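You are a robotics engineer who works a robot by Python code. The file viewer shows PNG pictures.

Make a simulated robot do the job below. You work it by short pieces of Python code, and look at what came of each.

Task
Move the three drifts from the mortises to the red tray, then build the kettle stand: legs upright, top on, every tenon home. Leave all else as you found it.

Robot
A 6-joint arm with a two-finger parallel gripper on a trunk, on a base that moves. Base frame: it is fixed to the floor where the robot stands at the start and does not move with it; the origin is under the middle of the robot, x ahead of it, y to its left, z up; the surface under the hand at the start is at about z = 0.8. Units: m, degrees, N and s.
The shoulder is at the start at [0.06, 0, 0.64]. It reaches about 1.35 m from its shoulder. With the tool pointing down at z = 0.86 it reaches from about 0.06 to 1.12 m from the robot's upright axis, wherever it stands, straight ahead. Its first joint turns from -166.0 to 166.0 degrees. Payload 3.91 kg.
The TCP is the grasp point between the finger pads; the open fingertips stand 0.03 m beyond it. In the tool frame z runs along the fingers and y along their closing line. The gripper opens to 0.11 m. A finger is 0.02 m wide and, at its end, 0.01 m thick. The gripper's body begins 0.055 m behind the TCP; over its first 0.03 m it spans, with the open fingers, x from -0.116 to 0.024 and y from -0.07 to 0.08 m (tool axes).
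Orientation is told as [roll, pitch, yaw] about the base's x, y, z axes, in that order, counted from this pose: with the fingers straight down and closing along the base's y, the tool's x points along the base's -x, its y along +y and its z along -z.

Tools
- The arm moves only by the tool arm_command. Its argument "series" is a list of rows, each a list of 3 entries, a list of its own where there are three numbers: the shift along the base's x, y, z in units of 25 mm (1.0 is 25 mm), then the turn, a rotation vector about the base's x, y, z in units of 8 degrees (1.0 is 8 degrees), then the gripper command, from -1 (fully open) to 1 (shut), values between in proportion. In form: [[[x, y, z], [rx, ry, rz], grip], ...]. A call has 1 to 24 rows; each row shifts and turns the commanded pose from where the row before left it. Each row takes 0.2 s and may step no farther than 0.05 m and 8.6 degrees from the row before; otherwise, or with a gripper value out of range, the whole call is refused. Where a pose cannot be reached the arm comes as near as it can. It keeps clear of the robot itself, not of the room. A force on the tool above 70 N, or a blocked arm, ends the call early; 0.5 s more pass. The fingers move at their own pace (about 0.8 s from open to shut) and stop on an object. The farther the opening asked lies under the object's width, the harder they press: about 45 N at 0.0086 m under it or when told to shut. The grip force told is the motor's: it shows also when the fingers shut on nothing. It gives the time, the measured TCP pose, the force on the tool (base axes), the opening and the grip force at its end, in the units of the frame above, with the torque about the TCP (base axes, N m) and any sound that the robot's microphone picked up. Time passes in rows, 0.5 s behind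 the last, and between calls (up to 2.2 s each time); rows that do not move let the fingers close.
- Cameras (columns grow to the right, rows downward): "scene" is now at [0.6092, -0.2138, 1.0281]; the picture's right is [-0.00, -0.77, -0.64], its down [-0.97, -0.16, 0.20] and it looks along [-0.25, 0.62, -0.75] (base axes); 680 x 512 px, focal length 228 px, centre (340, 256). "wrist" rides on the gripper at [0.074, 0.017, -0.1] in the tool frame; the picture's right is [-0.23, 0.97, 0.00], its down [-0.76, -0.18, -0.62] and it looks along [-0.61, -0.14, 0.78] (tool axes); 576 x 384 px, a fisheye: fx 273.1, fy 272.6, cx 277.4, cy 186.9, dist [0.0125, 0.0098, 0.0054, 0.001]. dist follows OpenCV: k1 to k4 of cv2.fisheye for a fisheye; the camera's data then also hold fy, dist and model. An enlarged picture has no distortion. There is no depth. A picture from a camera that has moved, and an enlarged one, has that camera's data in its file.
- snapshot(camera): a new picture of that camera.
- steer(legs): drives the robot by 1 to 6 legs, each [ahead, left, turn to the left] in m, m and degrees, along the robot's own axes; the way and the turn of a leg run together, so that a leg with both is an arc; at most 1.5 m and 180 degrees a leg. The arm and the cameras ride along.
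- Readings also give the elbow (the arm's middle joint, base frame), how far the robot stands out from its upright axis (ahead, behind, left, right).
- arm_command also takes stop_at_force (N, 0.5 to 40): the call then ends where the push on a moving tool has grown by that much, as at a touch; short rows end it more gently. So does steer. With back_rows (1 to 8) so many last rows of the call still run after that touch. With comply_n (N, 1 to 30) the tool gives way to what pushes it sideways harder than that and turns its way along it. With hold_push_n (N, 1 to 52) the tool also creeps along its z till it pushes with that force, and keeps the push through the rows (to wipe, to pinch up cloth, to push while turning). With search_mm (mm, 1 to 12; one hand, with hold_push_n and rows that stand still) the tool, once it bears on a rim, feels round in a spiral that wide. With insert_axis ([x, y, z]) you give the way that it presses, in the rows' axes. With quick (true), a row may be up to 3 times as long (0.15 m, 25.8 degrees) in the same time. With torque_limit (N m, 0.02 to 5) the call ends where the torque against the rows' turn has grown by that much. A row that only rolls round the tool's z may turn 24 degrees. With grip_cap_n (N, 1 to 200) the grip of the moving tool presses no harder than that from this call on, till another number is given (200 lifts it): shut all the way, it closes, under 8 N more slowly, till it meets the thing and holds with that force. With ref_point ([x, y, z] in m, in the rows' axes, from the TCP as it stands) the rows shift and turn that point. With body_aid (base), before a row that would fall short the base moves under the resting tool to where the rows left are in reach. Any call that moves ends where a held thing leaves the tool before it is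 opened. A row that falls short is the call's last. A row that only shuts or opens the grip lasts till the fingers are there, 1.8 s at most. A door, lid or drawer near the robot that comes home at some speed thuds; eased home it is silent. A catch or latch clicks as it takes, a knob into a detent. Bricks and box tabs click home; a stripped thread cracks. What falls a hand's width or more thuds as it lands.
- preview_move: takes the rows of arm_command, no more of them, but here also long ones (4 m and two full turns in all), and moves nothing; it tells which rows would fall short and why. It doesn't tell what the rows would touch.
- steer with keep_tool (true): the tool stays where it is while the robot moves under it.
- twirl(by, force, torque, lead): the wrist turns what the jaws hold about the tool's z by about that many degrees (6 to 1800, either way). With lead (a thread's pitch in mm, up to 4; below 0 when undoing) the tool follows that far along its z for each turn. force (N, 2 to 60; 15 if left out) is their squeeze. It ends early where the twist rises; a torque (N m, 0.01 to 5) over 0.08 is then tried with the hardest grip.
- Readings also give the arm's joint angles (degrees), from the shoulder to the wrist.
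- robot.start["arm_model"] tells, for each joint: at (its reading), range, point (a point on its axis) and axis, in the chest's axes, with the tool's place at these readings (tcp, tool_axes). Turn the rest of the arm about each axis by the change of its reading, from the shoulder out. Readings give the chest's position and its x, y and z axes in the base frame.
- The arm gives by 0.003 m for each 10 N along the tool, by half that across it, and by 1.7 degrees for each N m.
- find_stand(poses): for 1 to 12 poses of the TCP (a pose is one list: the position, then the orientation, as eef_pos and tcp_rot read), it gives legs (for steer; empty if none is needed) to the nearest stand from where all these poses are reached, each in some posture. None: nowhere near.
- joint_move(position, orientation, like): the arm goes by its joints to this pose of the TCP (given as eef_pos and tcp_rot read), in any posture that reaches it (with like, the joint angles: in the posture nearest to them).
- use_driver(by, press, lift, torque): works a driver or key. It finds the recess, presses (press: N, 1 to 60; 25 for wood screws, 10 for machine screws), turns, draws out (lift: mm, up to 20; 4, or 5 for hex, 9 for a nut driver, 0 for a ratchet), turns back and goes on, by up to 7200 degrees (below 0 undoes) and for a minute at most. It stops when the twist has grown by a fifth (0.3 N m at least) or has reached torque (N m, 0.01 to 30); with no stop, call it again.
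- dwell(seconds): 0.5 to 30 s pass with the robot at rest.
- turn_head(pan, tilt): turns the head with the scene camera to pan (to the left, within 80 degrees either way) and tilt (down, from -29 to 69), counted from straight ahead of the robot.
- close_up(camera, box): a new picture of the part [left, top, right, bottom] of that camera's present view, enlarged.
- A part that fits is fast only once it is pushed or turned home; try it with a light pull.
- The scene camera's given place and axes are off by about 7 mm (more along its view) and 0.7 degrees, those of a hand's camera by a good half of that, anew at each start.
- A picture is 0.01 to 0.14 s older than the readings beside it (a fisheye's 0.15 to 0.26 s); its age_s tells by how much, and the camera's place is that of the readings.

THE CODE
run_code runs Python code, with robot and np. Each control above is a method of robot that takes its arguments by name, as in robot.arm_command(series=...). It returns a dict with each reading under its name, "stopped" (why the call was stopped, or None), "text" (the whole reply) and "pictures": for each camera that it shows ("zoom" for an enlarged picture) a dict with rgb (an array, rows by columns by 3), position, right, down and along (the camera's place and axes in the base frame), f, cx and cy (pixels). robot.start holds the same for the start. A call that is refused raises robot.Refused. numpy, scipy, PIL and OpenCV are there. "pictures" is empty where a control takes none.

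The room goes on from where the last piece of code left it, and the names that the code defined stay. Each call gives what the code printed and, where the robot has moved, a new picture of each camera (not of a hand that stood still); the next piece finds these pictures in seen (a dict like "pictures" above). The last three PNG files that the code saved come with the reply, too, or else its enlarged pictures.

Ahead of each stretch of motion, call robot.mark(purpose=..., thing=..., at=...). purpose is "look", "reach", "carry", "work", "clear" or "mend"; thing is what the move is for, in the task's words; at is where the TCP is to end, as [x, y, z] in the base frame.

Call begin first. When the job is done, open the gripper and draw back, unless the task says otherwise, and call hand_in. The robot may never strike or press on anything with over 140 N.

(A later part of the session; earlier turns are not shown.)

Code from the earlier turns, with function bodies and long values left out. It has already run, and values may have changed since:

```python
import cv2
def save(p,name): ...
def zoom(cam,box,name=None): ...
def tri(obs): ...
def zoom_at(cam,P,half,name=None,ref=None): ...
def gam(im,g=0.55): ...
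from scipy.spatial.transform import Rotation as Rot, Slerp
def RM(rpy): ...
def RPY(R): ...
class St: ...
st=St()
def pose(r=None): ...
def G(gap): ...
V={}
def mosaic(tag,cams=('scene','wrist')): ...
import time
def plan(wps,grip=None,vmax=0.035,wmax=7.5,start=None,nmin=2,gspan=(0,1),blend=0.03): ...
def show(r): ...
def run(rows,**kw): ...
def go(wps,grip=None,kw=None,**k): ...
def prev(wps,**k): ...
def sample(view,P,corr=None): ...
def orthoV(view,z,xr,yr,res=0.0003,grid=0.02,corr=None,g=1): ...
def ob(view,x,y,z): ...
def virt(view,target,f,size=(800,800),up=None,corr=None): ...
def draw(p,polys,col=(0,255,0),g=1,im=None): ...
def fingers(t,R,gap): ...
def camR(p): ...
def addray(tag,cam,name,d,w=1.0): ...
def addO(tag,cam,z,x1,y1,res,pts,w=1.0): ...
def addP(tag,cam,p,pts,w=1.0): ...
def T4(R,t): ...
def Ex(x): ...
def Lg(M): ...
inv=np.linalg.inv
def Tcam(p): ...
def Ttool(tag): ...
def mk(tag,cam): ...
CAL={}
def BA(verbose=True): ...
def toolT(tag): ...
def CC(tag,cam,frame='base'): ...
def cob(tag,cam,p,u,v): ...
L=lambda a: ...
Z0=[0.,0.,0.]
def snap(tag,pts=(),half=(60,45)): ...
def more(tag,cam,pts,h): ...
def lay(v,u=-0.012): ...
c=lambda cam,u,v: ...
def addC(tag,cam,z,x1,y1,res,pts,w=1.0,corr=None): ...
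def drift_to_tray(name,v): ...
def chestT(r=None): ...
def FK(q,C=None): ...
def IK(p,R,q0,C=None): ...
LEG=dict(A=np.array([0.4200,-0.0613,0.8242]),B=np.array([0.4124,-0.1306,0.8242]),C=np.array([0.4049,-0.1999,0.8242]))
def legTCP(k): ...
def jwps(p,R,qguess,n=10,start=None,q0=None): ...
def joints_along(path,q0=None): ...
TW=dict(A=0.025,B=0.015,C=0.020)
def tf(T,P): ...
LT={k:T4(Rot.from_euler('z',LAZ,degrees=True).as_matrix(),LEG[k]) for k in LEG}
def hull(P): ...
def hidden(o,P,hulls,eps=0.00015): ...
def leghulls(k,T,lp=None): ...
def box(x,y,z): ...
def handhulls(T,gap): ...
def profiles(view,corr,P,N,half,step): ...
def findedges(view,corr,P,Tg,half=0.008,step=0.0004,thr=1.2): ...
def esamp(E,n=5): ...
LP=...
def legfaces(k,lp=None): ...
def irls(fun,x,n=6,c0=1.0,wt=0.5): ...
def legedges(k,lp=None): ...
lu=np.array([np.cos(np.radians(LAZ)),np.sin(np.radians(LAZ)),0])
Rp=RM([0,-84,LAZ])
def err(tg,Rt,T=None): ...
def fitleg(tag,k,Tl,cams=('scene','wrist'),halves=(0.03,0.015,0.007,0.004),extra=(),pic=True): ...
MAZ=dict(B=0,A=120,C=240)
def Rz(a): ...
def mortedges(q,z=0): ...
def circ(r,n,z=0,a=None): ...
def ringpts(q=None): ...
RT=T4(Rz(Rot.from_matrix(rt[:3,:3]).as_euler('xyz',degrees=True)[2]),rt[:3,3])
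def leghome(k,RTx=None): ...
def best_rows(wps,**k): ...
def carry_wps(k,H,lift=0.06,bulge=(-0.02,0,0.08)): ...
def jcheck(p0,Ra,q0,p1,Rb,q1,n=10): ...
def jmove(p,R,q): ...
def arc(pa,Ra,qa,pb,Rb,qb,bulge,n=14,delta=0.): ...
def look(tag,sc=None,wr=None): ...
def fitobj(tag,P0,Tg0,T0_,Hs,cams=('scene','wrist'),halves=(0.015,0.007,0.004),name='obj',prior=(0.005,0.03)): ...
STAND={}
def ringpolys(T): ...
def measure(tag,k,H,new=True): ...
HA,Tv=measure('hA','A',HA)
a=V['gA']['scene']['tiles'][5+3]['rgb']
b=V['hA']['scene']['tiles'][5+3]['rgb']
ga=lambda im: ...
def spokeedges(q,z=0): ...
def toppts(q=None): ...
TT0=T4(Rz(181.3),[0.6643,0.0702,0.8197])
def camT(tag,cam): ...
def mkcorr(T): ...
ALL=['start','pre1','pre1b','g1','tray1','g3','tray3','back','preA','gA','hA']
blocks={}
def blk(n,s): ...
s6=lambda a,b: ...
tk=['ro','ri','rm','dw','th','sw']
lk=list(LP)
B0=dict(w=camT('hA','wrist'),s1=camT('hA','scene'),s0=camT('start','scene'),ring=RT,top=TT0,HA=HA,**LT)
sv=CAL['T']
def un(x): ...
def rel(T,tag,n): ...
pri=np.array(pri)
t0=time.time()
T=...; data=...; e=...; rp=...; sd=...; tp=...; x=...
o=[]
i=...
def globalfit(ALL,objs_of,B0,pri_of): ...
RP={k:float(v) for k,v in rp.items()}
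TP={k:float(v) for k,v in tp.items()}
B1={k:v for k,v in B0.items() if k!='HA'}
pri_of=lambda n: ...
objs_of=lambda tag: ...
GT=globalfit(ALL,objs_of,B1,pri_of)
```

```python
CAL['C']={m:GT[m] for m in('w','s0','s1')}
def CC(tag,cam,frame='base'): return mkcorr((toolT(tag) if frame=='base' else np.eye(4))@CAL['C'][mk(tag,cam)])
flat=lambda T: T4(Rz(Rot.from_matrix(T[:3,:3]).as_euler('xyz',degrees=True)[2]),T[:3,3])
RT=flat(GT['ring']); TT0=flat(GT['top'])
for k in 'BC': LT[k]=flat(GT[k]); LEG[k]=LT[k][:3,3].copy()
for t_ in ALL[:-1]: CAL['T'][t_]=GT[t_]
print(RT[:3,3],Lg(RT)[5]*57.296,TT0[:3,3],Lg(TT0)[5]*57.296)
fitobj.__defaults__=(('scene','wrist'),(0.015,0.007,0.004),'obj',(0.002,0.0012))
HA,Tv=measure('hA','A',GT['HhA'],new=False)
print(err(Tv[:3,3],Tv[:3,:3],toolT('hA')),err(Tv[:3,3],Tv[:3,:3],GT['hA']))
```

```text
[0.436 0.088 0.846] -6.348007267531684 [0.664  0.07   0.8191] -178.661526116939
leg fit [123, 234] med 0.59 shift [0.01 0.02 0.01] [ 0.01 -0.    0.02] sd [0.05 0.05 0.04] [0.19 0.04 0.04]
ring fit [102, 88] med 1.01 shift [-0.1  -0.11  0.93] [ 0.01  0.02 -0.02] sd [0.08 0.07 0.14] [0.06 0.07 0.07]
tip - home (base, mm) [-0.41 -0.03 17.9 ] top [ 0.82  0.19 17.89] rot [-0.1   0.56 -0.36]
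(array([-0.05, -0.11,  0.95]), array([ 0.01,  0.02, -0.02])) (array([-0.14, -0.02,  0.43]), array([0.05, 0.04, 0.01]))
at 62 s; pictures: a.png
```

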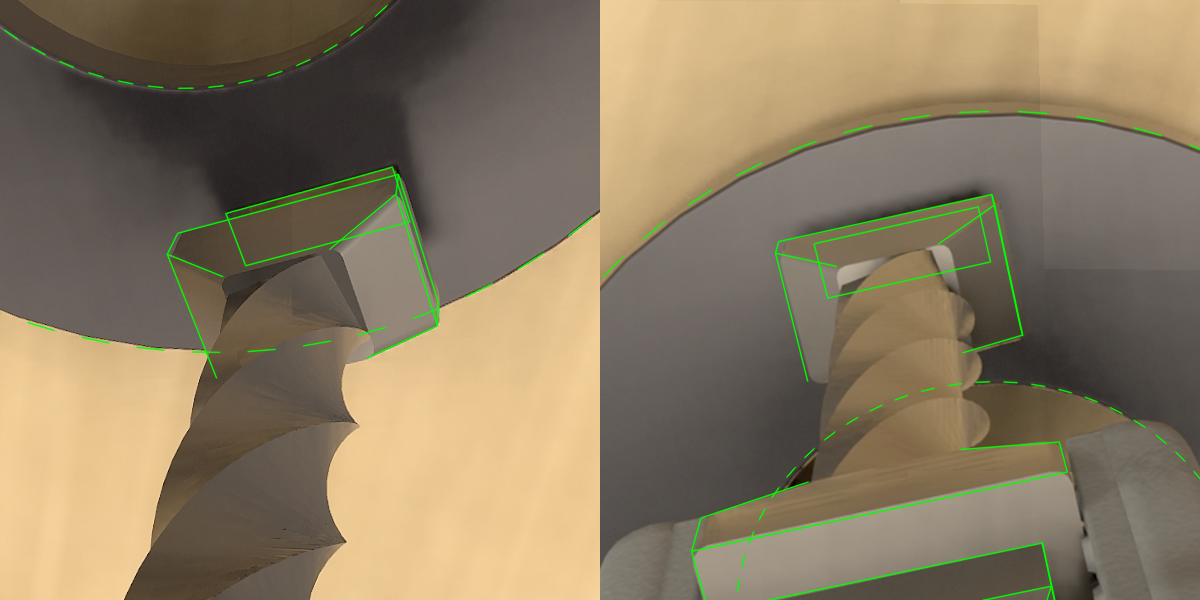

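```python
def insert(k,H,Tv,over=0.003,F=8):
    Th=leghome(k)@inv(H)
    return go([(Th[:3,3]+[0,0,0.013],Th[:3,:3]),(Th[:3,3]-[0,0,over],Th[:3,:3])],start=(Tv[:3,3],Tv[:3,:3]),vmax=0.003,wmax=0.5,blend=0.001,kw=dict(stop_at_force=F))
robot.mark(purpose='work',thing='wide leg into its mortise',at=L((leghome('A')@inv(HA))[:3,3]))
r=insert('A',HA,Tv)
HA,Tv=measure('iA','A',HA)
```

```text
{'time_s': 64.0, 'eef_pos': [0.411, 0.1426, 0.9712], 'tcp_rot': [0.4, 6.4, -66.2], 'contact_force': [-0.8, -0.1, -0.6], 'wrist_torque': [-0.04, 0.0, 0.05], 'finger_gap': 0.0316, 'grasp_force': 44.6, 'joint angles': [-9.4, 11.9, 0.0, 86.2, 6.3, 82.9, 75.0], 'stopped': None}
  >> ["joints allow a turn about the tool's z of: [90.0, -240.0]"]
leg fit [108, 234] med 0.51 shift [-0.    0.21 -0.02] [-0.15  0.02  0.19] sd [0.05 0.04 0.05] [0.19 0.05 0.04]
ring fit [85, 75] med 1.18 shift [-0.4   1.41 -0.51] [ 0.01  0.02 -0.01] sd [0.07 0.08 0.17] [0.07 0.07 0.06]
tip - home (base, mm) [ 0.13 -0.73  0.92] top [-0.01 -1.07  0.92] rot [ 0.15 -0.07 -0.22]
at 64 s; pictures: scene, wrist, a.png
```

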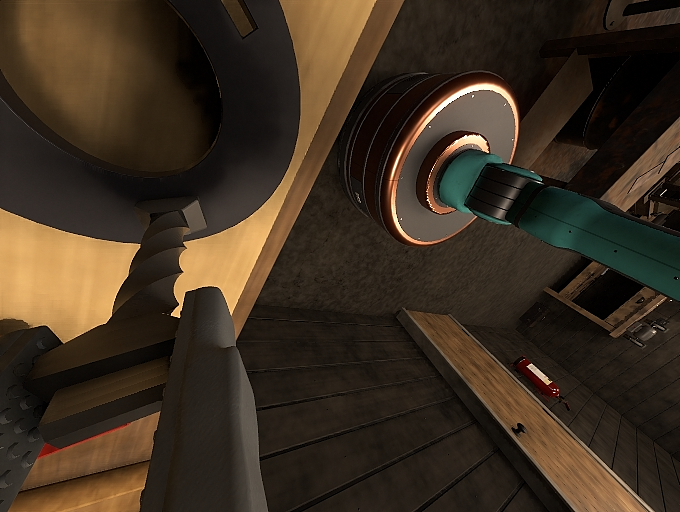

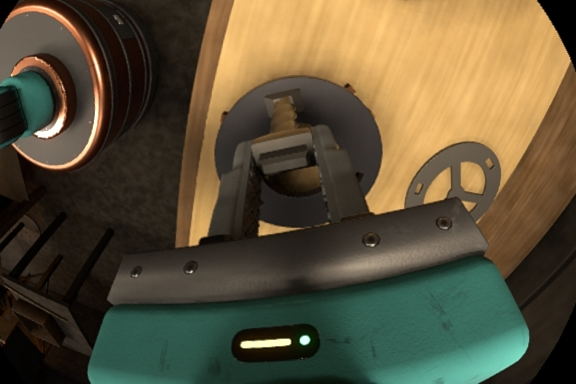

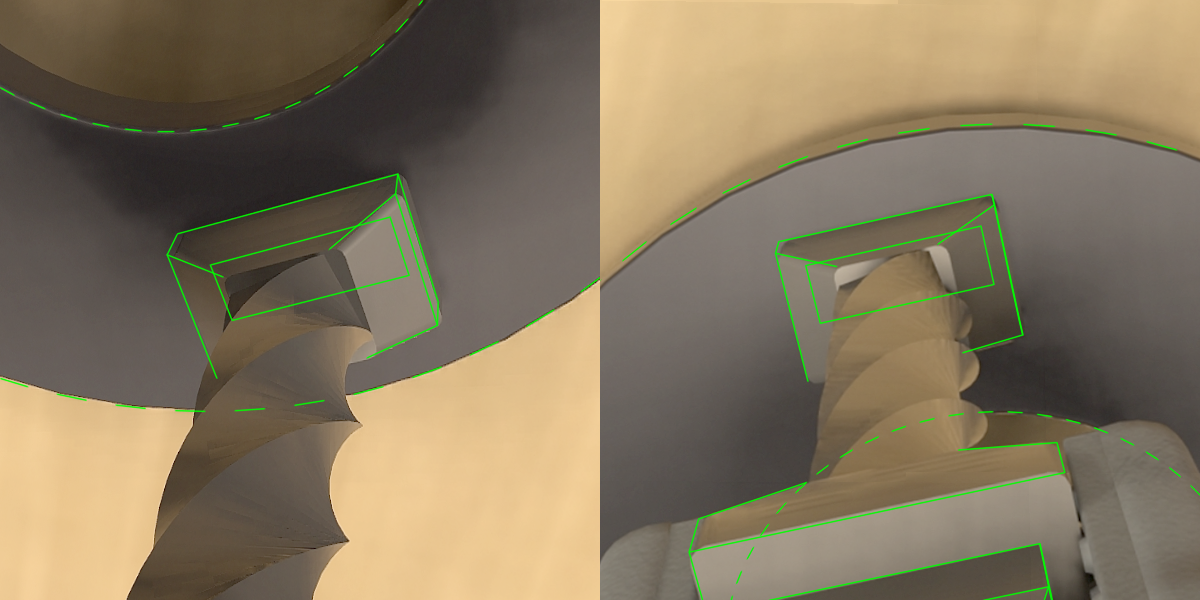

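```python
dz=lambda mm,g=1.0,xy=(0,0): [[xy[0]/25,xy[1]/25,mm/25],Z0,g]
r=run([dz(-2)]*4,stop_at_force=25)
HA,Tv=measure('pA','A',HA)
```

```text
{'time_s': 65.1, 'eef_pos': [0.4106, 0.1425, 0.9712], 'tcp_rot': [0.5, 6.4, -66.2], 'contact_force': [2.1, 0.2, 18.7], 'wrist_torque': [-0.04, 0.02, 0.01], 'finger_gap': 0.0316, 'grasp_force': 44.9, 'joint angles': [-9.4, 12.0, 0.0, 86.3, 6.3, 82.7, 75.0], 'stopped': None}
  >> ["joints allow a turn about the tool's z of: [90.0, -240.0]"]
leg fit [109, 234] med 0.53 shift [ 0.   -0.01  0.02] [ 0.04 -0.02 -0.01] sd [0.05 0.04 0.05] [0.18 0.04 0.04]
ring fit [84, 75] med 1.09 shift [-0.98  0.88  0.83] [ 0.    0.02 -0.02] sd [0.07 0.07 0.15] [0.07 0.07 0.07]
tip - home (base, mm) [ 0.12 -0.48  0.07] top [-0.3  -0.91  0.07] rot [ 0.19 -0.19 -0.28]
at 65 s; pictures: scene, wrist, a.png
```

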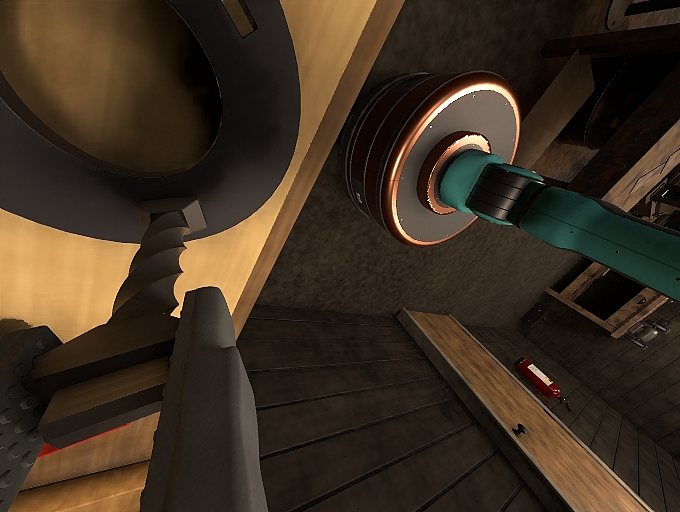

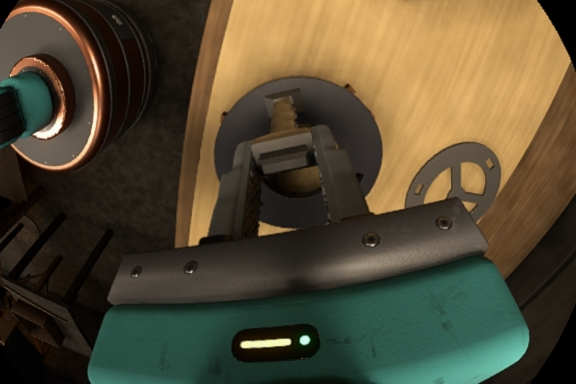

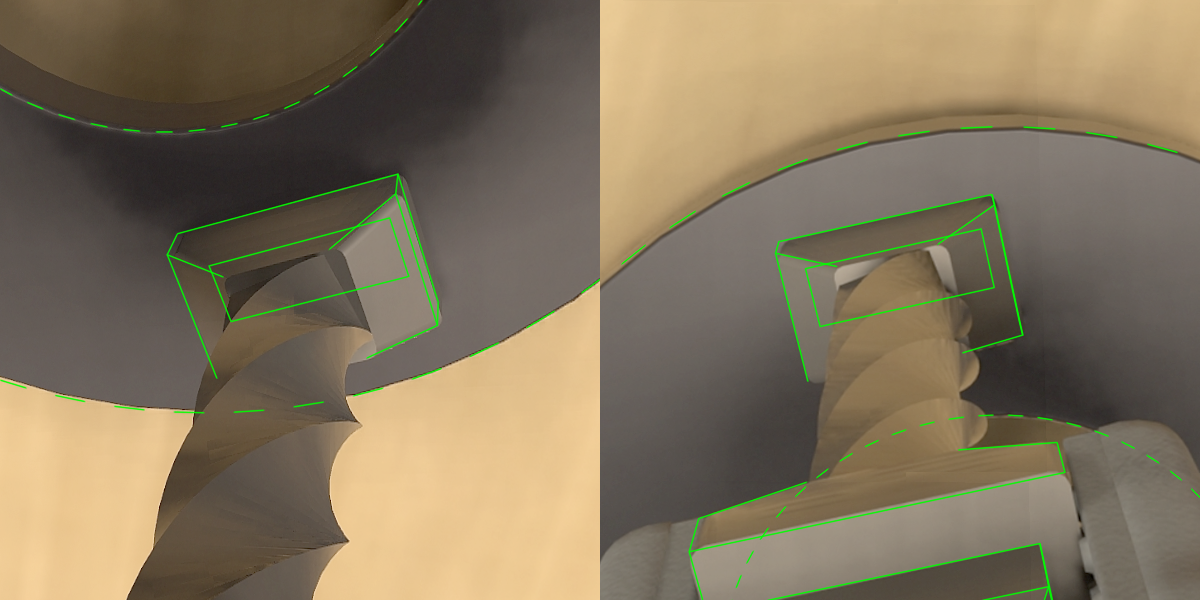

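```python
r=run([dz(4),dz(4),dz(3),dz(0),dz(0)])
HA,Tv=measure('uA','A',HA)
```

```text
{'time_s': 66.1, 'eef_pos': [0.4116, 0.1417, 0.9732], 'tcp_rot': [0.3, 6.4, -66.1], 'contact_force': [0.6, 0.0, -2.7], 'wrist_torque': [-0.07, -0.01, 0.01], 'finger_gap': 0.0316, 'grasp_force': 44.5, 'joint angles': [-9.4, 12.0, 0.0, 86.0, 6.3, 83.1, 75.0], 'stopped': None}
  >> ['mean force: [-0.45, 0.31, -3.47]', "joints allow a turn about the tool's z of: [90.0, -240.0]"]
leg fit [110, 233] med 0.54 shift [ 0.   -0.02  0.  ] [-0.   -0.   -0.02] sd [0.05 0.04 0.05] [0.18 0.04 0.04]
ring fit [84, 75] med 0.79 shift [-0.43  0.11  1.43] [-0.    0.01 -0.02] sd [0.07 0.07 0.15] [0.07 0.07 0.07]
tip - home (base, mm) [ 0.03 -0.17  0.64] top [ 0.07 -0.37  0.64] rot [ 0.09  0.01 -0.21]
at 66 s; pictures: scene, wrist, a.png
```

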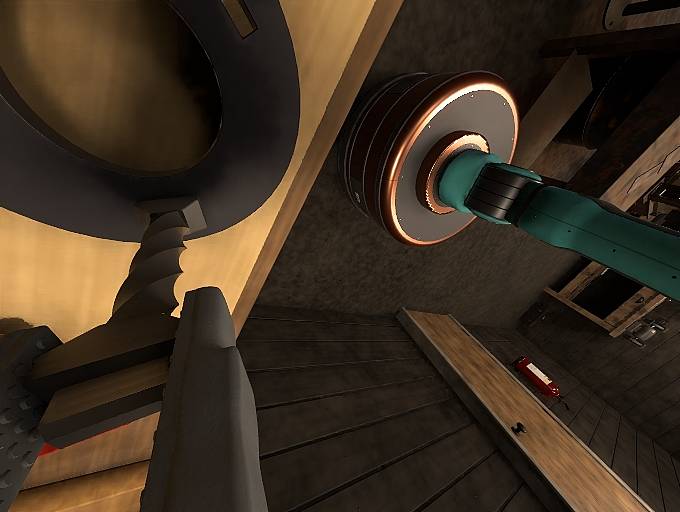

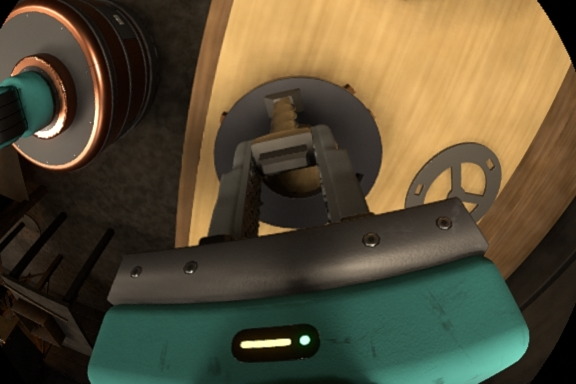

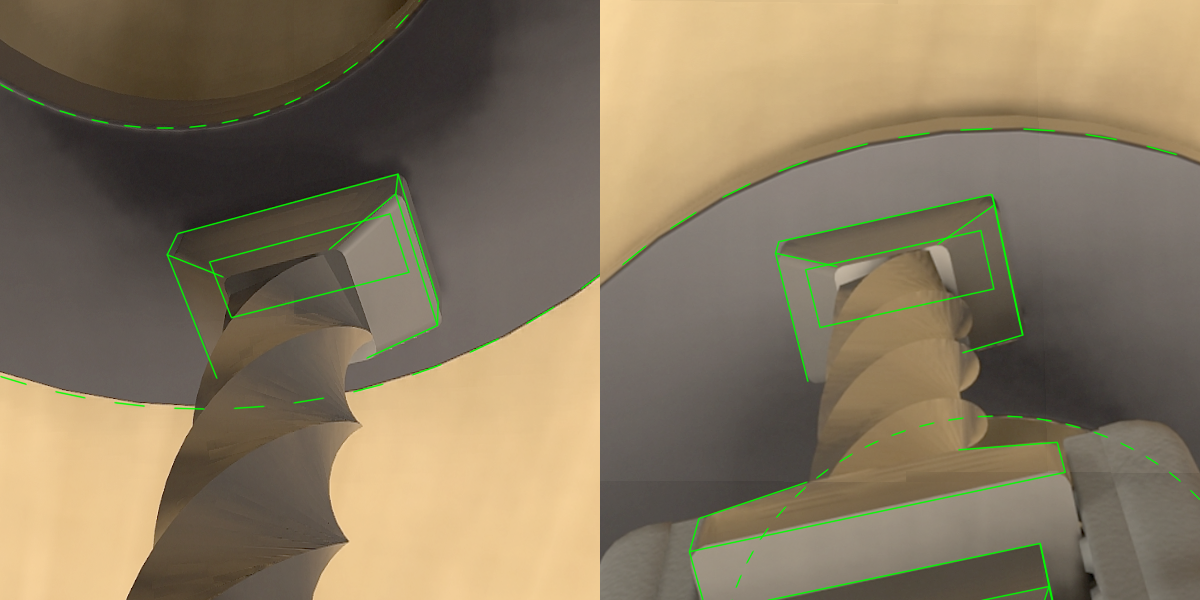

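```python
r=run([dz(-3)]*6,stop_at_force=40)
HA,Tv=measure('pA2','A',HA)
```

```text
{'time_s': 67.9, 'eef_pos': [0.4105, 0.1414, 0.9699], 'tcp_rot': [0.9, 6.6, -66.3], 'contact_force': [3.1, 3.8, 30.9], 'wrist_torque': [0.19, 0.01, -0.02], 'finger_gap': 0.0319, 'grasp_force': 45.1, 'joint angles': [-9.3, 12.1, 0.0, 86.3, 6.7, 82.3, 74.8], 'stopped': None}
  >> ["joints allow a turn about the tool's z of: [90.0, -240.0]"]
leg fit [113, 234] med 0.63 shift [-0.82 -0.51  0.04] [ 0.03 -0.27 -0.61] sd [0.05 0.04 0.05] [0.19 0.05 0.04]
ring fit [81, 75] med 1.16 shift [-0.76  0.19 -0.31] [ 0.    0.01 -0.03] sd [0.07 0.07 0.16] [0.07 0.07 0.06]
tip - home (base, mm) [ 0.41 -0.39  0.21] top [ 0.61 -0.43  0.21] rot [ 0.02  0.09 -0.37]
at 68 s; pictures: scene, wrist, a.png
```

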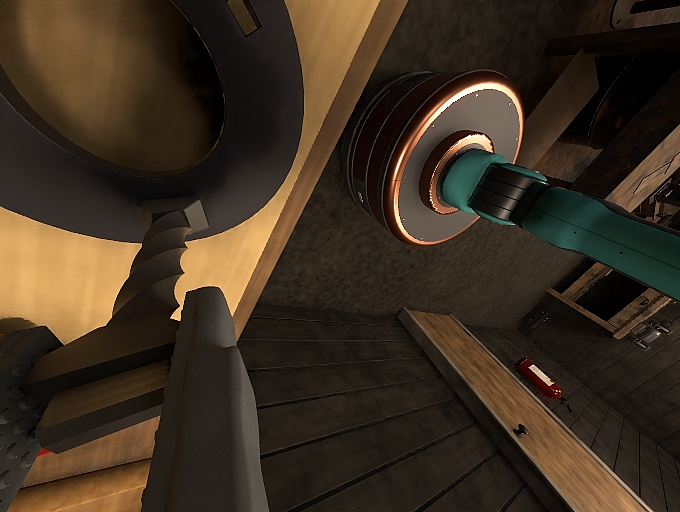

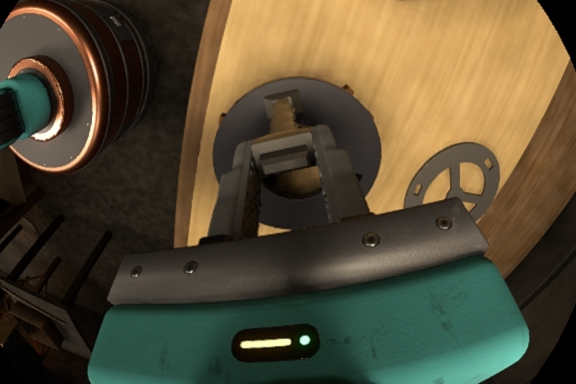

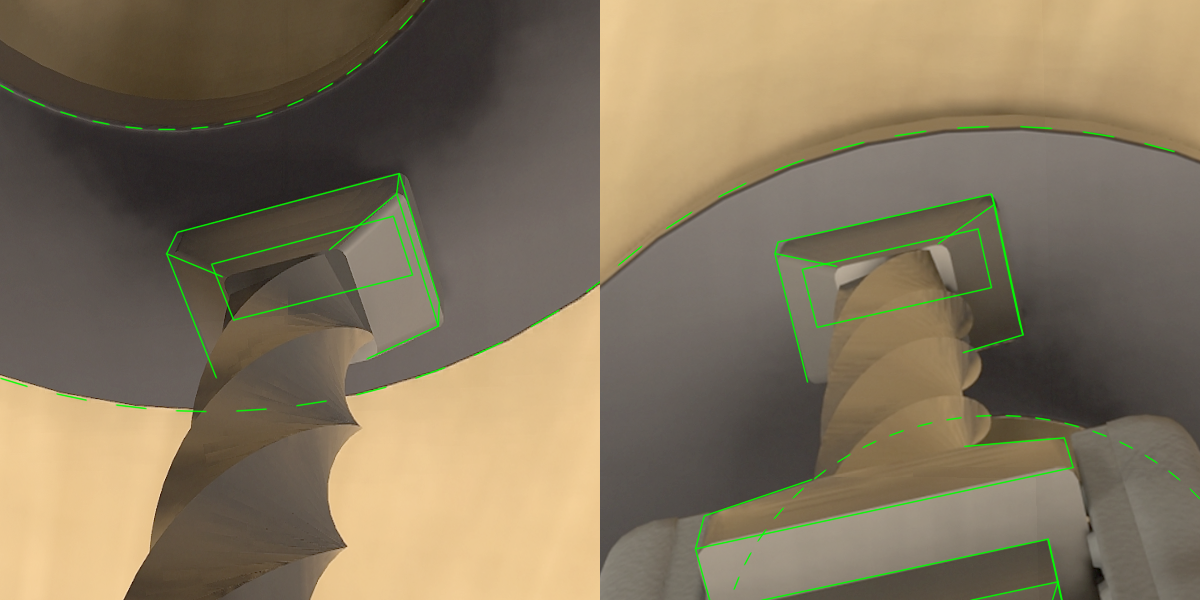

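```python
STAND['A']=True
t,R=pose()
robot.mark(purpose='clear',thing='wide leg',at=L(t+[0,0,0.05]))
go_=G(0.052)
r=run([dz(7),dz(6),dz(0,go_),dz(0,go_),dz(10,go_),dz(20,go_),dz(20,go_)])
def sdbox(P,T,lo,hi):
    Q=tf(inv(T),P); d_=np.maximum(np.array(lo)-Q,Q-np.array(hi)); return np.linalg.norm(np.maximum(d_,0),axis=-1)+np.minimum(d_.max(-1),0)
def clearance(path,held=None,gap=0.052,skip=()):
    pts=[([x_,s*(gap/2+y_),z_],0,'finger') for x_ in(-.01,.01) for s in(1,-1) for y_ in(0,.012) for z_ in(.03,.01,-.01,-.03)]
    pts+=[([x_,y_,-.055],0,'body') for x_ in(-.03,.024) for y_ in np.linspace(-.08,.08,9)]+[([.08,.014,-.115],.035,'cam'),([-.07,-.035,-.065],.045,'head'),([0,0,-.2],.06,'wrist')]
    if held is not None: pts+=[(p_,r_,'held') for p_,r_ in held]
    P0=np.array([p_[0] for p_ in pts]); rad=np.array([p_[1] for p_ in pts]); best={}
    obs={'table':(LT['B'],[-.122,-1,-.06],[1,1,-.0215]),'board':(LT['B'],[-.103,-.125,-.03],[.35,.55,-.0097]),'ring':(RT,[-.08,-.08,-.03],[.08,.08,0])}
    for k in 'ABC':
        if k not in skip: obs[k]=(leghome(k) if k in STAND else LT[k],[-.0665,-.016,-.01],[.0665,.016,.01])
    for i,(p,R) in enumerate(path):
        P=P0@R.T+p
        for n,o in obs.items():
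            dd=sdbox(P,*o)-rad; j=dd.argmin()
            if n not in best or dd[j]<best[n][0]: best[n]=(round(float(dd[j]),3),pts[j][2],i)
    return best
def cross(mk_wps,wms=(7.6,7.0,6.5),**k):
    best=None; ds=np.arange(-1.5,1.51,0.15)
    for wm in wms:
        ok=[]
        for dl in ds:
            rows=plan(mk_wps(dl),wmax=wm,**k); ok.append(len(rows)<=24 and robot.preview_move(series=rows)['text'].startswith('every'))
        line=''.join('#' if o else '.' for o in ok); print(wm,len(rows),line)
        run_=max(line.split('.'),key=len)
        if run_ and (best is None or len(run_)>best[0]): i=line.index(run_); best=(len(run_),wm,ds[i:i+len(run_)].mean())
    rows=plan(mk_wps(best[2]),wmax=best[1],**k); print(best,robot.preview_move(series=rows)['text']); return rows
t,R=pose(); pre=legTCP('C')-0.04*lu+[0,0,0.025]
rows=cross(lambda dl:arc(t,R,st.r['joint angles'],pre,Rp,[20,0,0,135,-20,-40,15],(0,0,0.05),delta=dl))
print(clearance(st.path)); joints_along(st.path)
```

```text
{'time_s': 70.4, 'eef_pos': [0.4109, 0.1413, 1.018], 'tcp_rot': [0.7, 6.2, -65.7], 'contact_force': [1.0, -0.4, 0.4], 'wrist_torque': [-0.01, 0.0, -0.04], 'finger_gap': 0.0527, 'grasp_force': 0.0, 'joint angles': [-9.4, 11.7, 0.0, 81.7, 6.1, 87.3, 75.1], 'stopped': None}
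  >> ["joints allow a turn about the tool's z of: [90.0, -240.0]"]
7.6 17 ........#######......
7.0 18 .........#####.......
6.5 19 ........#######......
(7, 7.6, np.float64(0.14999999999999902)) every row is in reach
{'table': (0.032, 'cam', 13), 'board': (0.028, 'finger', 16), 'ring': (0.093, 'finger', 4), 'A': (0.02, 'finger', 0), 'B': (0.021, 'finger', 15), 'C': (0.016, 'finger', 15)}
[0.415 0.129 1.014] [ 0.01  0.09 -1.  ] [-9. 12. 82.  5. 85. 74.] cam [0.394 0.197 1.128] foot [0.42  0.135 0.878]
[0.424 0.105 1.007] [ 0.09  0.08 -0.99] [-7. 11. 85.  4. 79. 71.] cam [0.392 0.175 1.117] foot [0.439 0.108 0.872]
[0.433 0.074 0.998] [ 0.18  0.05 -0.98] [-5.  9. 87.  2. 72. 67.] cam [0.389 0.146 1.102] foot [0.462 0.073 0.865]
[0.441 0.042 0.989] [ 0.28  0.01 -0.96] [-3.  8. 90. -0. 65. 64.] cam [0.385 0.118 1.085] foot [0.483 0.037 0.859]
[0.447 0.011 0.98 ] [ 0.37 -0.02 -0.93] [-1.  7. 94. -2. 58. 60.] cam [0.38  0.088 1.066] foot [0.501 0.001 0.855]
[ 0.45  -0.021  0.97 ] [ 0.46 -0.06 -0.89] [ 1.  6. 97. -4. 50. 57.] cam [0.373 0.059 1.045] foot [ 0.516 -0.036  0.852]
[ 0.451 -0.053  0.961] [ 0.54 -0.1  -0.83] [  3.   4. 100.  -6.  42.  53.] cam [0.364 0.028 1.022] foot [ 0.529 -0.073  0.851]
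[ 0.449 -0.083  0.951] [ 0.62 -0.14 -0.77] [  5.   3. 104.  -8.  34.  49.] cam [ 0.353 -0.002  0.998] foot [ 0.537 -0.108  0.85 ]
[ 0.443 -0.111  0.941] [ 0.69 -0.17 -0.7 ] [  8.   2. 108. -11.  25.  45.] cam [ 0.34  -0.031  0.973] foot [ 0.541 -0.139  0.85 ]
[ 0.434 -0.134  0.931] [ 0.75 -0.19 -0.63] [ 10.   1. 112. -12.  16.  41.] cam [ 0.325 -0.058  0.947] foot [ 0.54  -0.165  0.851]
[ 0.421 -0.155  0.92 ] [ 0.81 -0.2  -0.55] [ 12.   0. 116. -14.   7.  37.] cam [ 0.308 -0.083  0.921] foot [ 0.535 -0.186  0.851]
[ 0.405 -0.171  0.908] [ 0.86 -0.2  -0.47] [ 14.  -1. 120. -21.  -2.  38.] cam [ 0.289 -0.105  0.895] foot [ 0.525 -0.201  0.851]
[ 0.385 -0.182  0.896] [ 0.9  -0.19 -0.38] [ 16.  -2. 125. -20. -11.  31.] cam [ 0.267 -0.125  0.868] foot [ 0.51  -0.211  0.851]
[ 0.361 -0.189  0.884] [ 0.94 -0.18 -0.3 ] [ 19.  -3. 129. -21. -21.  26.] cam [ 0.243 -0.141  0.842] foot [ 0.491 -0.215  0.851]
[ 0.332 -0.191  0.871] [ 0.97 -0.15 -0.21] [ 21.  -4. 134. -23. -31.  22.] cam [ 0.216 -0.153  0.816] foot [ 0.466 -0.213  0.85 ]
[ 0.308 -0.189  0.861] [ 0.98 -0.12 -0.14] [ 23.  -4. 138. -25. -38.  19.] cam [ 0.194 -0.159  0.797] foot [ 0.443 -0.206  0.85 ]
[ 0.295 -0.188  0.856] [ 0.99 -0.11 -0.1 ] [ 24.  -4. 140. -26. -42.  18.] cam [ 0.183 -0.162  0.788] foot [ 0.431 -0.203  0.85 ]
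at 70 s; pictures: scene, wrist
```

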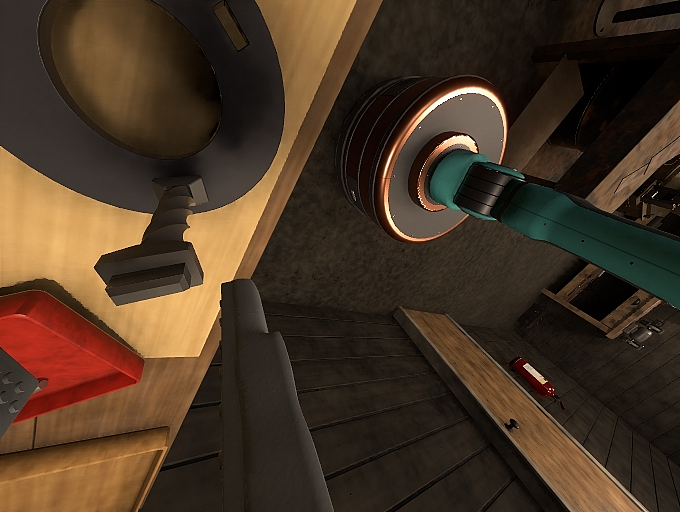

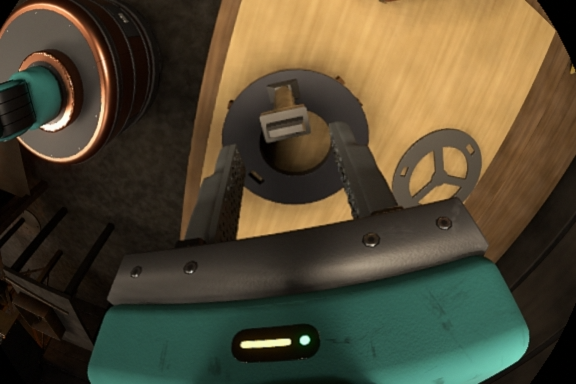

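```python
def survey(tag,new=True,top=True,**kw):
    if new: look(tag,**kw)
    Tt=toolT(tag); Hh=handhulls(np.eye(4),V[tag]['r']['finger_gap']); HL={j:leghulls(j,inv(Tt)@leghome(j)) for j in STAND}
    Tr=fitobj(tag,*ringpts(),inv(Tt)@RT,Hh+sum(HL.values(),[]),name='ring'); Tv=RT@inv(Tr); out={}
    for k in STAND:
        try: H=fitleg(tag,k,inv(Tv)@leghome(k),halves=(0.015,0.007,0.004),extra=sum([HL[j] for j in HL if j!=k],[])+[hull(tf(Tr,box((-.1,.1),(-.1,.1),(-.03,-.0003))))])
        except Exception as ex: print(k,'not seen'); continue
        Tl=Tv@H; home=leghome(k); out[k]=Tl
        print(k,'foot',np.round((tf(Tl,[.055,0,0])-tf(home,[.055,0,0]))*1e3,2),'top',np.round((tf(Tl,[-.06,0,0])-tf(home,[-.06,0,0]))*1e3,2),'rot',np.round(Rot.from_matrix(Tl[:3,:3]@home[:3,:3].T).as_rotvec(degrees=True),2))
    return Tv,out
survey('sA')
pre=legTCP('C')-0.045*lu+[0,0,0.032]
rows=cross(lambda dl:arc(t,R,st.r['joint angles'],pre,Rp,[20,0,0,135,-20,-40,15],(-0.04,0,0.07),delta=dl))
cl=clearance(st.path); print(cl); assert min(v[0] for v in cl.values())>0.018
robot.mark(purpose='reach',thing='medium leg',at=L(legTCP('C')))
r=run(rows)
```

```text
ring fit [121, 130] med 0.92 shift [-0.44  0.22  0.53] [ 0.    0.02 -0.01] sd [0.07 0.07 0.14] [0.06 0.07 0.06]
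leg fit [237, 186] med 0.7 shift [-0.3   0.05  0.58] [0.16 0.05 0.34] sd [0.07 0.05 0.05] [0.19 0.05 0.04]
A foot [ 0.55 -0.34  0.3 ] top [-0.03 -0.7   0.3 ] rot [ 0.18 -0.29 -0.16]
7.6 17 ........#######......
7.0 18 .......########......
6.5 19 ...#....#######......
(8, 7.0, np.float64(0.07499999999999907)) every row is in reach
{'table': (0.047, 'finger', 17), 'board': (0.035, 'finger', 17), 'ring': (0.115, 'finger', 4), 'A': (0.022, 'finger', 0), 'B': (0.028, 'finger', 16), 'C': (0.025, 'finger', 16)}
{'time_s': 74.6, 'eef_pos': [0.2903, -0.1875, 0.862], 'tcp_rot': [1.2, -83.9, -7.9], 'contact_force': [-0.7, 0.2, 0.6], 'wrist_torque': [0.0, 0.01, 0.0], 'finger_gap': 0.0527, 'grasp_force': 0.0, 'joint angles': [23.6, -5.8, 0.0, 140.0, -26.0, -41.0, 18.6], 'stopped': None}
  >> ["joints allow a turn about the tool's z of: [150.0, -190.0]"]
at 75 s; pictures: scene, wrist, 795_zoom.png, 796_zoom.png, 797_zoom.png
```

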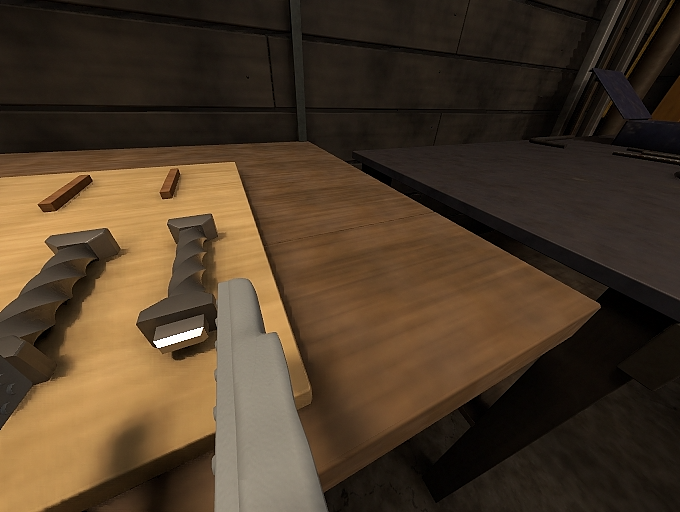

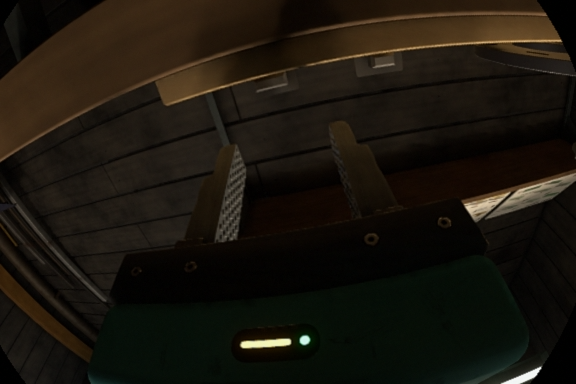

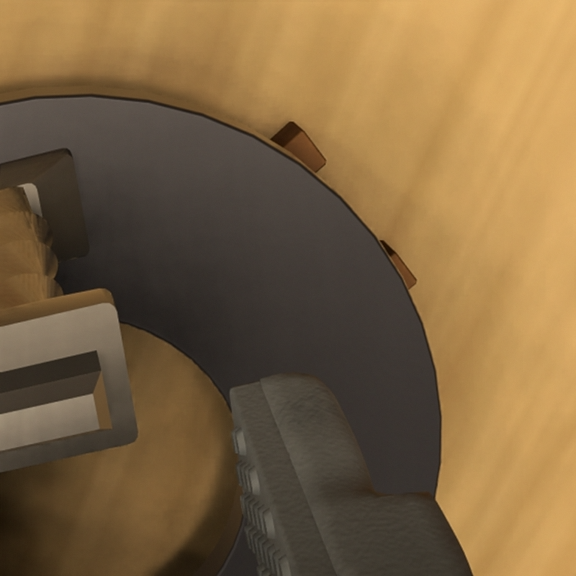

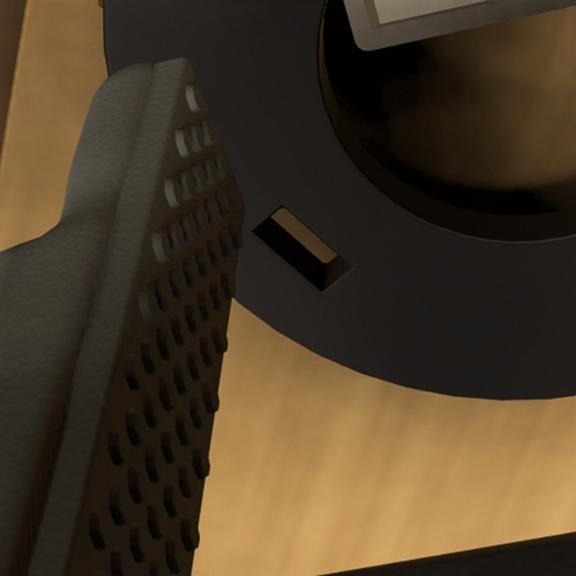

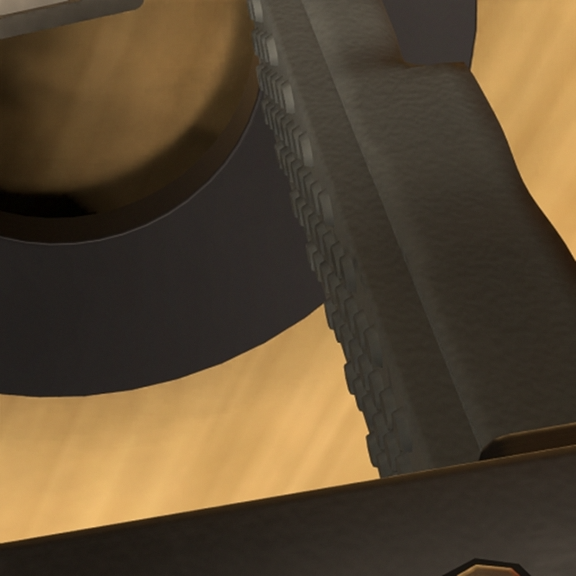

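```python
def take_leg(k):
    look('pre'+k,sc=[(i,j) for i in range(2) for j in(1,2,3)],wr=[(220,30)])
    Tt=toolT('pre'+k); H=fitleg('pre'+k,k,inv(Tt)@LT[k],halves=(0.015,0.007,0.004),cams=('scene',))
    off=tf(Tt@H,[-.0515,0,0])-tf(LT[k],[-.0515,0,0]); print('seen off',off*1e3); assert np.linalg.norm(off)<0.003
    tg=legTCP(k)+off
    r=go([(tg-0.015*lu+[0,0,0.005],Rp),(tg,Rp)],start=(Tt[:3,3],Tt[:3,:3]),vmax=0.015); assert not r['stopped']
    look('at'+k,sc=[(i,j) for i in range(2) for j in(1,2,3,4)],wr=[(220,130)])
    H=fitleg('at'+k,k,inv(toolT('at'+k))@LT[k],cams=('scene',)); c_=tf(H,[-.0515,0,0]); print('block in tool',c_*1e3,H[:3,0])
    assert abs(c_[1])<0.004 and 0.001<c_[0]<0.007 and 0.014<c_[2]<0.022
    sh=pose()[1]@[0,c_[1],0]/0.025
    r=run([[[float(a) for a in sh],Z0,G(0.044)],[Z0,Z0,G(0.038)],[Z0,Z0,1.0]])
    look('g'+k,sc=[(i,j) for i in range(2) for j in(1,2,3,4)],wr=[(220,130)])
    H[1,3]-=c_[1]; H=fitleg('g'+k,k,H,cams=('scene',)); print('block in tool',tf(H,[-.0515,0,0])*1e3,H[:3,0])
    p=virt(V['g'+k]['scene'],tf(H,[-0.035,0,0]),600,(600,700),corr=CC('g'+k,'scene','tool')); save(draw(p,st.vis['scene'],g=0.7),'a.png')
    return H
HC=take_leg('C')
```

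```text
leg fit [222] med 0.32 shift [-0.02 -0.89 -0.42] [ 0.22 -0.07 -0.12] sd [0.24 0.09 0.18] [0.31 0.1  0.06]
seen off [-0.105  -0.7797 -0.4816]
{'time_s': 76.9, 'eef_pos': [0.3356, -0.1915, 0.8308], 'tcp_rot': [1.8, -83.8, -7.8], 'contact_force': [0.0, 0.6, 0.0], 'wrist_torque': [0.0, -0.03, 0.02], 'finger_gap': 0.0527, 'grasp_force': 0.1, 'joint angles': [22.1, 0.9, 0.0, 137.4, -22.9, -44.4, 15.2], 'stopped': None}
  >> ["joints allow a turn about the tool's z of: [150.0, -180.0]"]
leg fit [229] med 0.36 shift [-0.07 -0.64 -0.02] [-0.02  0.06 -0.12] sd [0.12 0.07 0.1 ] [0.25 0.08 0.05]
block in tool [ 4.0345 -0.7126 18.1408] [-0.1082 -0.0042  0.9941]
{'time_s': 78.3, 'eef_pos': [0.3345, -0.193, 0.8303], 'tcp_rot': [1.2, -83.9, -7.3], 'contact_force': [0.8, -0.8, 1.4], 'wrist_torque': [0.1, 0.1, 0.01], 'finger_gap': 0.0313, 'grasp_force': 44.7, 'joint angles': [22.2, 0.9, 0.0, 137.4, -23.0, -44.6, 15.2], 'stopped': None}
  >> ['mean force: [0.23, 0.11, 0.94]', "joints allow a turn about the tool's z of: [150.0, -180.0]"]
leg fit [136] med 0.23 shift [ 0.73  0.21 -0.2 ] [-0.25 -0.05 -0.29] sd [0.2  0.12 0.16] [0.33 0.11 0.1 ]
block in tool [ 4.2028  0.4603 18.8973] [-0.1091 -0.0091  0.994 ]
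at 78 s; pictures: scene, wrist, a.png
```

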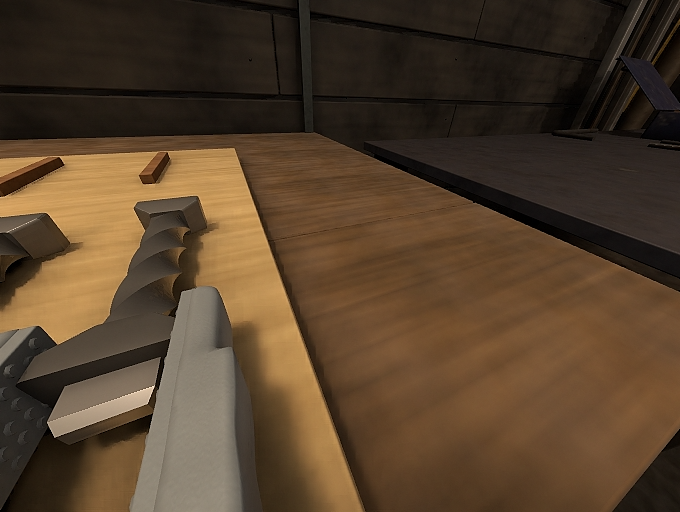

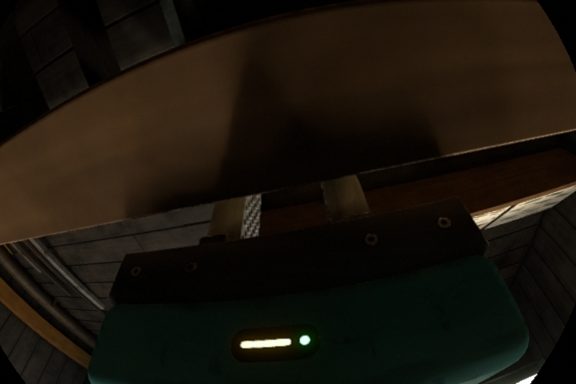

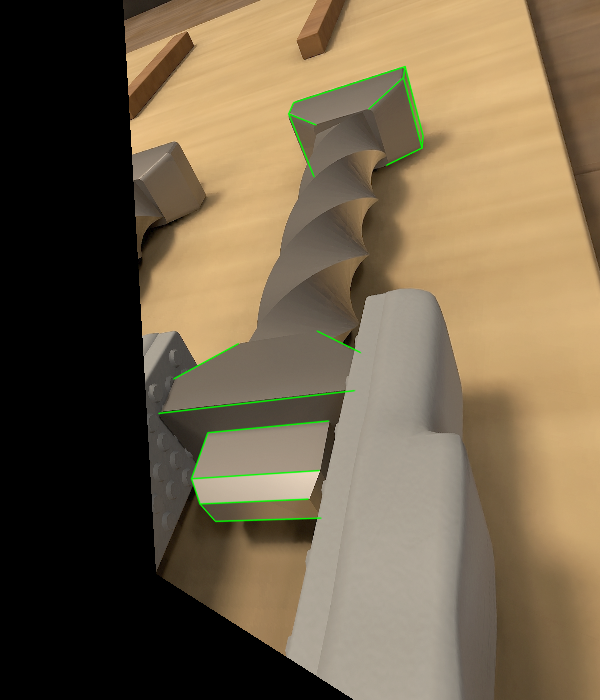

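```python
def heldpts(H): return [(tf(H,[a,0,0]),0.018) for a in(-.05,-.02,.01,.03,.05)]
def plan_carry(k,H,bulge):
    Th=leghome(k)@inv(H); t,R=pose(); t1=t+[0,0,0.06]
    rows=cross(lambda dl:[(t1,R)]+arc(t1,R,st.r['joint angles'],Th[:3,3]+[0,0,0.04],Th[:3,:3],[0,0,0,100,0,80,0],bulge,delta=dl)+[(Th[:3,3]+[0,0,0.02],Th[:3,:3])])
    print(clearance(st.path[2:-1],held=heldpts(H),gap=0.032,skip=(k,))); print('home',clearance([(Th[:3,3],Th[:3,:3])],gap=0.052,skip=(k,))); return rows,Th
rows,Th=plan_carry('C',HC,(-0.03,0,0.085)); joints_along(st.path)
```

```text
7.6 19 ....#.######.........
7.0 21 .....#######.........
6.5 22 ....########.........
(8, 6.5, np.float64(-0.37500000000000067)) every row is in reach
{'table': (0.037, 'cam', 0), 'board': (0.048, 'cam', 1), 'ring': (0.02, 'held', 18), 'A': (0.072, 'finger', 18), 'B': (0.054, 'held', 11)}
home {'table': (0.137, 'finger', 0), 'board': (0.125, 'finger', 0), 'ring': (0.094, 'finger', 0), 'A': (0.055, 'head', 0), 'B': (0.163, 'finger', 0)}
[ 0.334 -0.193  0.844] [ 0.99 -0.11 -0.11] [ 22.   0. 137. -24. -43.  16.] cam [ 0.222 -0.167  0.776] foot [ 0.47  -0.207  0.837]
[ 0.335 -0.193  0.871] [ 0.99 -0.11 -0.11] [ 22.  -2. 135. -25. -40.  18.] cam [ 0.222 -0.167  0.803] foot [ 0.47  -0.207  0.865]
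[ 0.343 -0.194  0.897] [ 0.98 -0.12 -0.14] [ 22.  -3. 133. -26. -34.  19.] cam [ 0.228 -0.168  0.832] foot [ 0.477 -0.211  0.885]
[ 0.36  -0.196  0.911] [ 0.96 -0.16 -0.22] [ 20.  -4. 129. -25. -25.  15.] cam [ 0.24  -0.171  0.855] foot [ 0.492 -0.217  0.89 ]
[ 0.374 -0.196  0.926] [ 0.94 -0.2  -0.29] [ 18.  -4. 125. -23. -16.  10.] cam [ 0.251 -0.17   0.88 ] foot [ 0.504 -0.222  0.893]
[ 0.386 -0.192  0.94 ] [ 0.9  -0.23 -0.37] [ 17.  -3. 122. -20.  -7.   4.] cam [ 0.259 -0.167  0.905] foot [ 0.512 -0.222  0.896]
[ 0.396 -0.186  0.953] [ 0.86 -0.25 -0.45] [ 15.  -3. 118. -29.   2.  11.] cam [ 0.266 -0.162  0.93 ] foot [ 0.516 -0.218  0.899]
[ 0.403 -0.177  0.965] [ 0.81 -0.26 -0.53] [ 13.  -3. 115. -21.  11.  -0.] cam [ 0.271 -0.155  0.955] foot [ 0.517 -0.211  0.9  ]
[ 0.408 -0.166  0.976] [ 0.76 -0.26 -0.6 ] [ 12.  -2. 111. -18.  19.  -6.] cam [ 0.275 -0.146  0.978] foot [ 0.516 -0.199  0.9  ]
[ 0.411 -0.153  0.985] [ 0.7  -0.26 -0.67] [ 10.  -2. 108. -17.  27. -10.] cam [ 0.278 -0.136  1.001] foot [ 0.511 -0.185  0.899]
[ 0.412 -0.137  0.993] [ 0.64 -0.25 -0.73] [  9.  -1. 105. -15.  34. -14.] cam [ 0.281 -0.125  1.022] foot [ 0.505 -0.168  0.898]
[ 0.413 -0.121  0.999] [ 0.57 -0.23 -0.79] [  7.   0. 102. -14.  42. -18.] cam [ 0.285 -0.114  1.041] foot [ 0.496 -0.15   0.896]
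[ 0.412 -0.103  1.004] [ 0.5  -0.22 -0.84] [  6.   1. 100. -13.  48. -22.] cam [ 0.289 -0.102  1.058] foot [ 0.487 -0.129  0.893]
[ 0.411 -0.085  1.008] [ 0.43 -0.2  -0.88] [  4.   2.  97. -12.  55. -26.] cam [ 0.294 -0.089  1.074] foot [ 0.476 -0.108  0.891]
[ 0.41  -0.066  1.011] [ 0.35 -0.18 -0.92] [  3.   3.  95. -11.  61. -29.] cam [ 0.3   -0.077  1.087] foot [ 0.465 -0.086  0.888]
[ 0.408 -0.048  1.013] [ 0.28 -0.16 -0.95] [  2.   5.  92.  -9.  67. -33.] cam [ 0.306 -0.065  1.099] foot [ 0.453 -0.064  0.885]
[ 0.407 -0.028  1.014] [ 0.2  -0.14 -0.97] [  0.   6.  90.  -8.  72. -36.] cam [ 0.314 -0.053  1.108] foot [ 0.441 -0.042  0.883]
[ 0.405 -0.009  1.014] [ 0.13 -0.12 -0.98] [ -1.   7.  88.  -7.  77. -40.] cam [ 0.323 -0.04   1.116] foot [ 0.428 -0.02   0.88 ]
[0.404 0.01  1.014] [ 0.05 -0.1  -0.99] [ -2.   9.  86.  -6.  82. -43.] cam [ 0.333 -0.028  1.121] foot [0.416 0.002 0.878]
[0.402 0.029 1.012] [-0.03 -0.09 -1.  ] [ -4.  10.  84.  -5.  87. -46.] cam [ 0.344 -0.015  1.125] foot [0.404 0.023 0.876]
[0.402 0.04  1.004] [-0.07 -0.08 -0.99] [ -4.  11.  84.  -4.  89. -48.] cam [ 0.351 -0.006  1.12 ] foot [0.397 0.035 0.868]
[0.402 0.04  0.991] [-0.07 -0.08 -0.99] [ -4.  11.  85.  -4.  88. -48.] cam [ 0.351 -0.006  1.106] foot [0.397 0.036 0.855]
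at 78 s; pictures: scene, wrist
```

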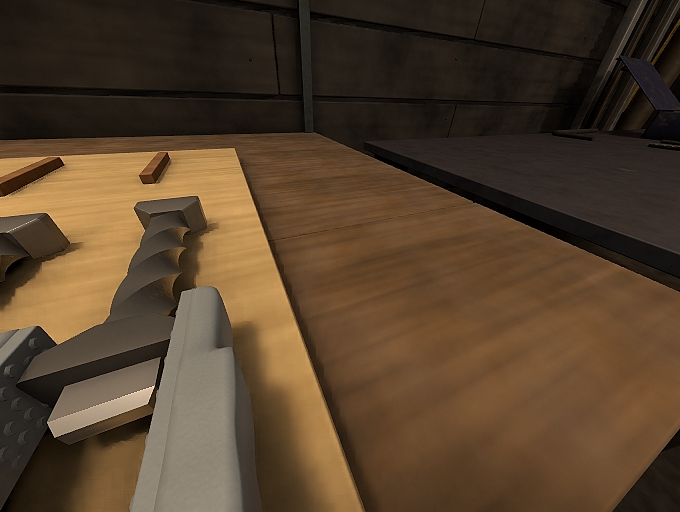

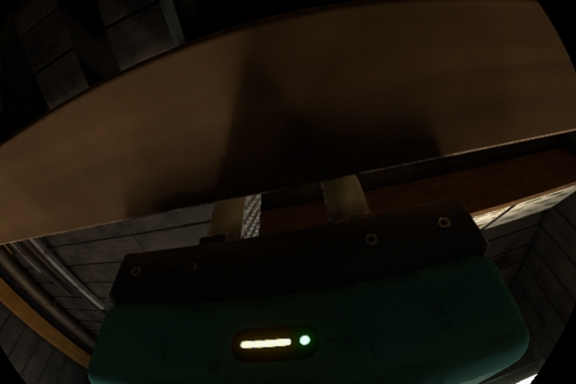

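```python
robot.mark(purpose='carry',thing='medium leg to its mortise',at=L(Th[:3,3]))
r=run(rows); assert not r['stopped']
HC,Tv=measure('hC','C',HC)
```

```text
{'time_s': 83.7, 'eef_pos': [0.4033, 0.0411, 0.9927], 'tcp_rot': [0.6, 6.1, 53.4], 'contact_force': [0.8, 0.5, -2.6], 'wrist_torque': [0.03, 0.01, 0.01], 'finger_gap': 0.0315, 'grasp_force': 44.9, 'joint angles': [-4.5, 10.8, 0.0, 85.5, -4.2, 87.9, -48.4], 'stopped': None}
  >> ["joints allow a turn about the tool's z of: [220.0, -120.0]"]
leg fit [135, 232] med 0.63 shift [1.07 0.35 0.12] [ 0.57 -0.14  0.09] sd [0.04 0.04 0.05] [0.22 0.05 0.04]
ring fit [108, 99] med 0.64 shift [-0.14 -0.95 -0.15] [-0.    0.01  0.02] sd [0.06 0.07 0.13] [0.07 0.06 0.07]
tip - home (base, mm) [ 1.34  2.24 19.94] top [ 1.18  1.62 19.94] rot [ 0.28 -0.07 -0.4 ]
at 84 s; pictures: scene, wrist, a.png
```

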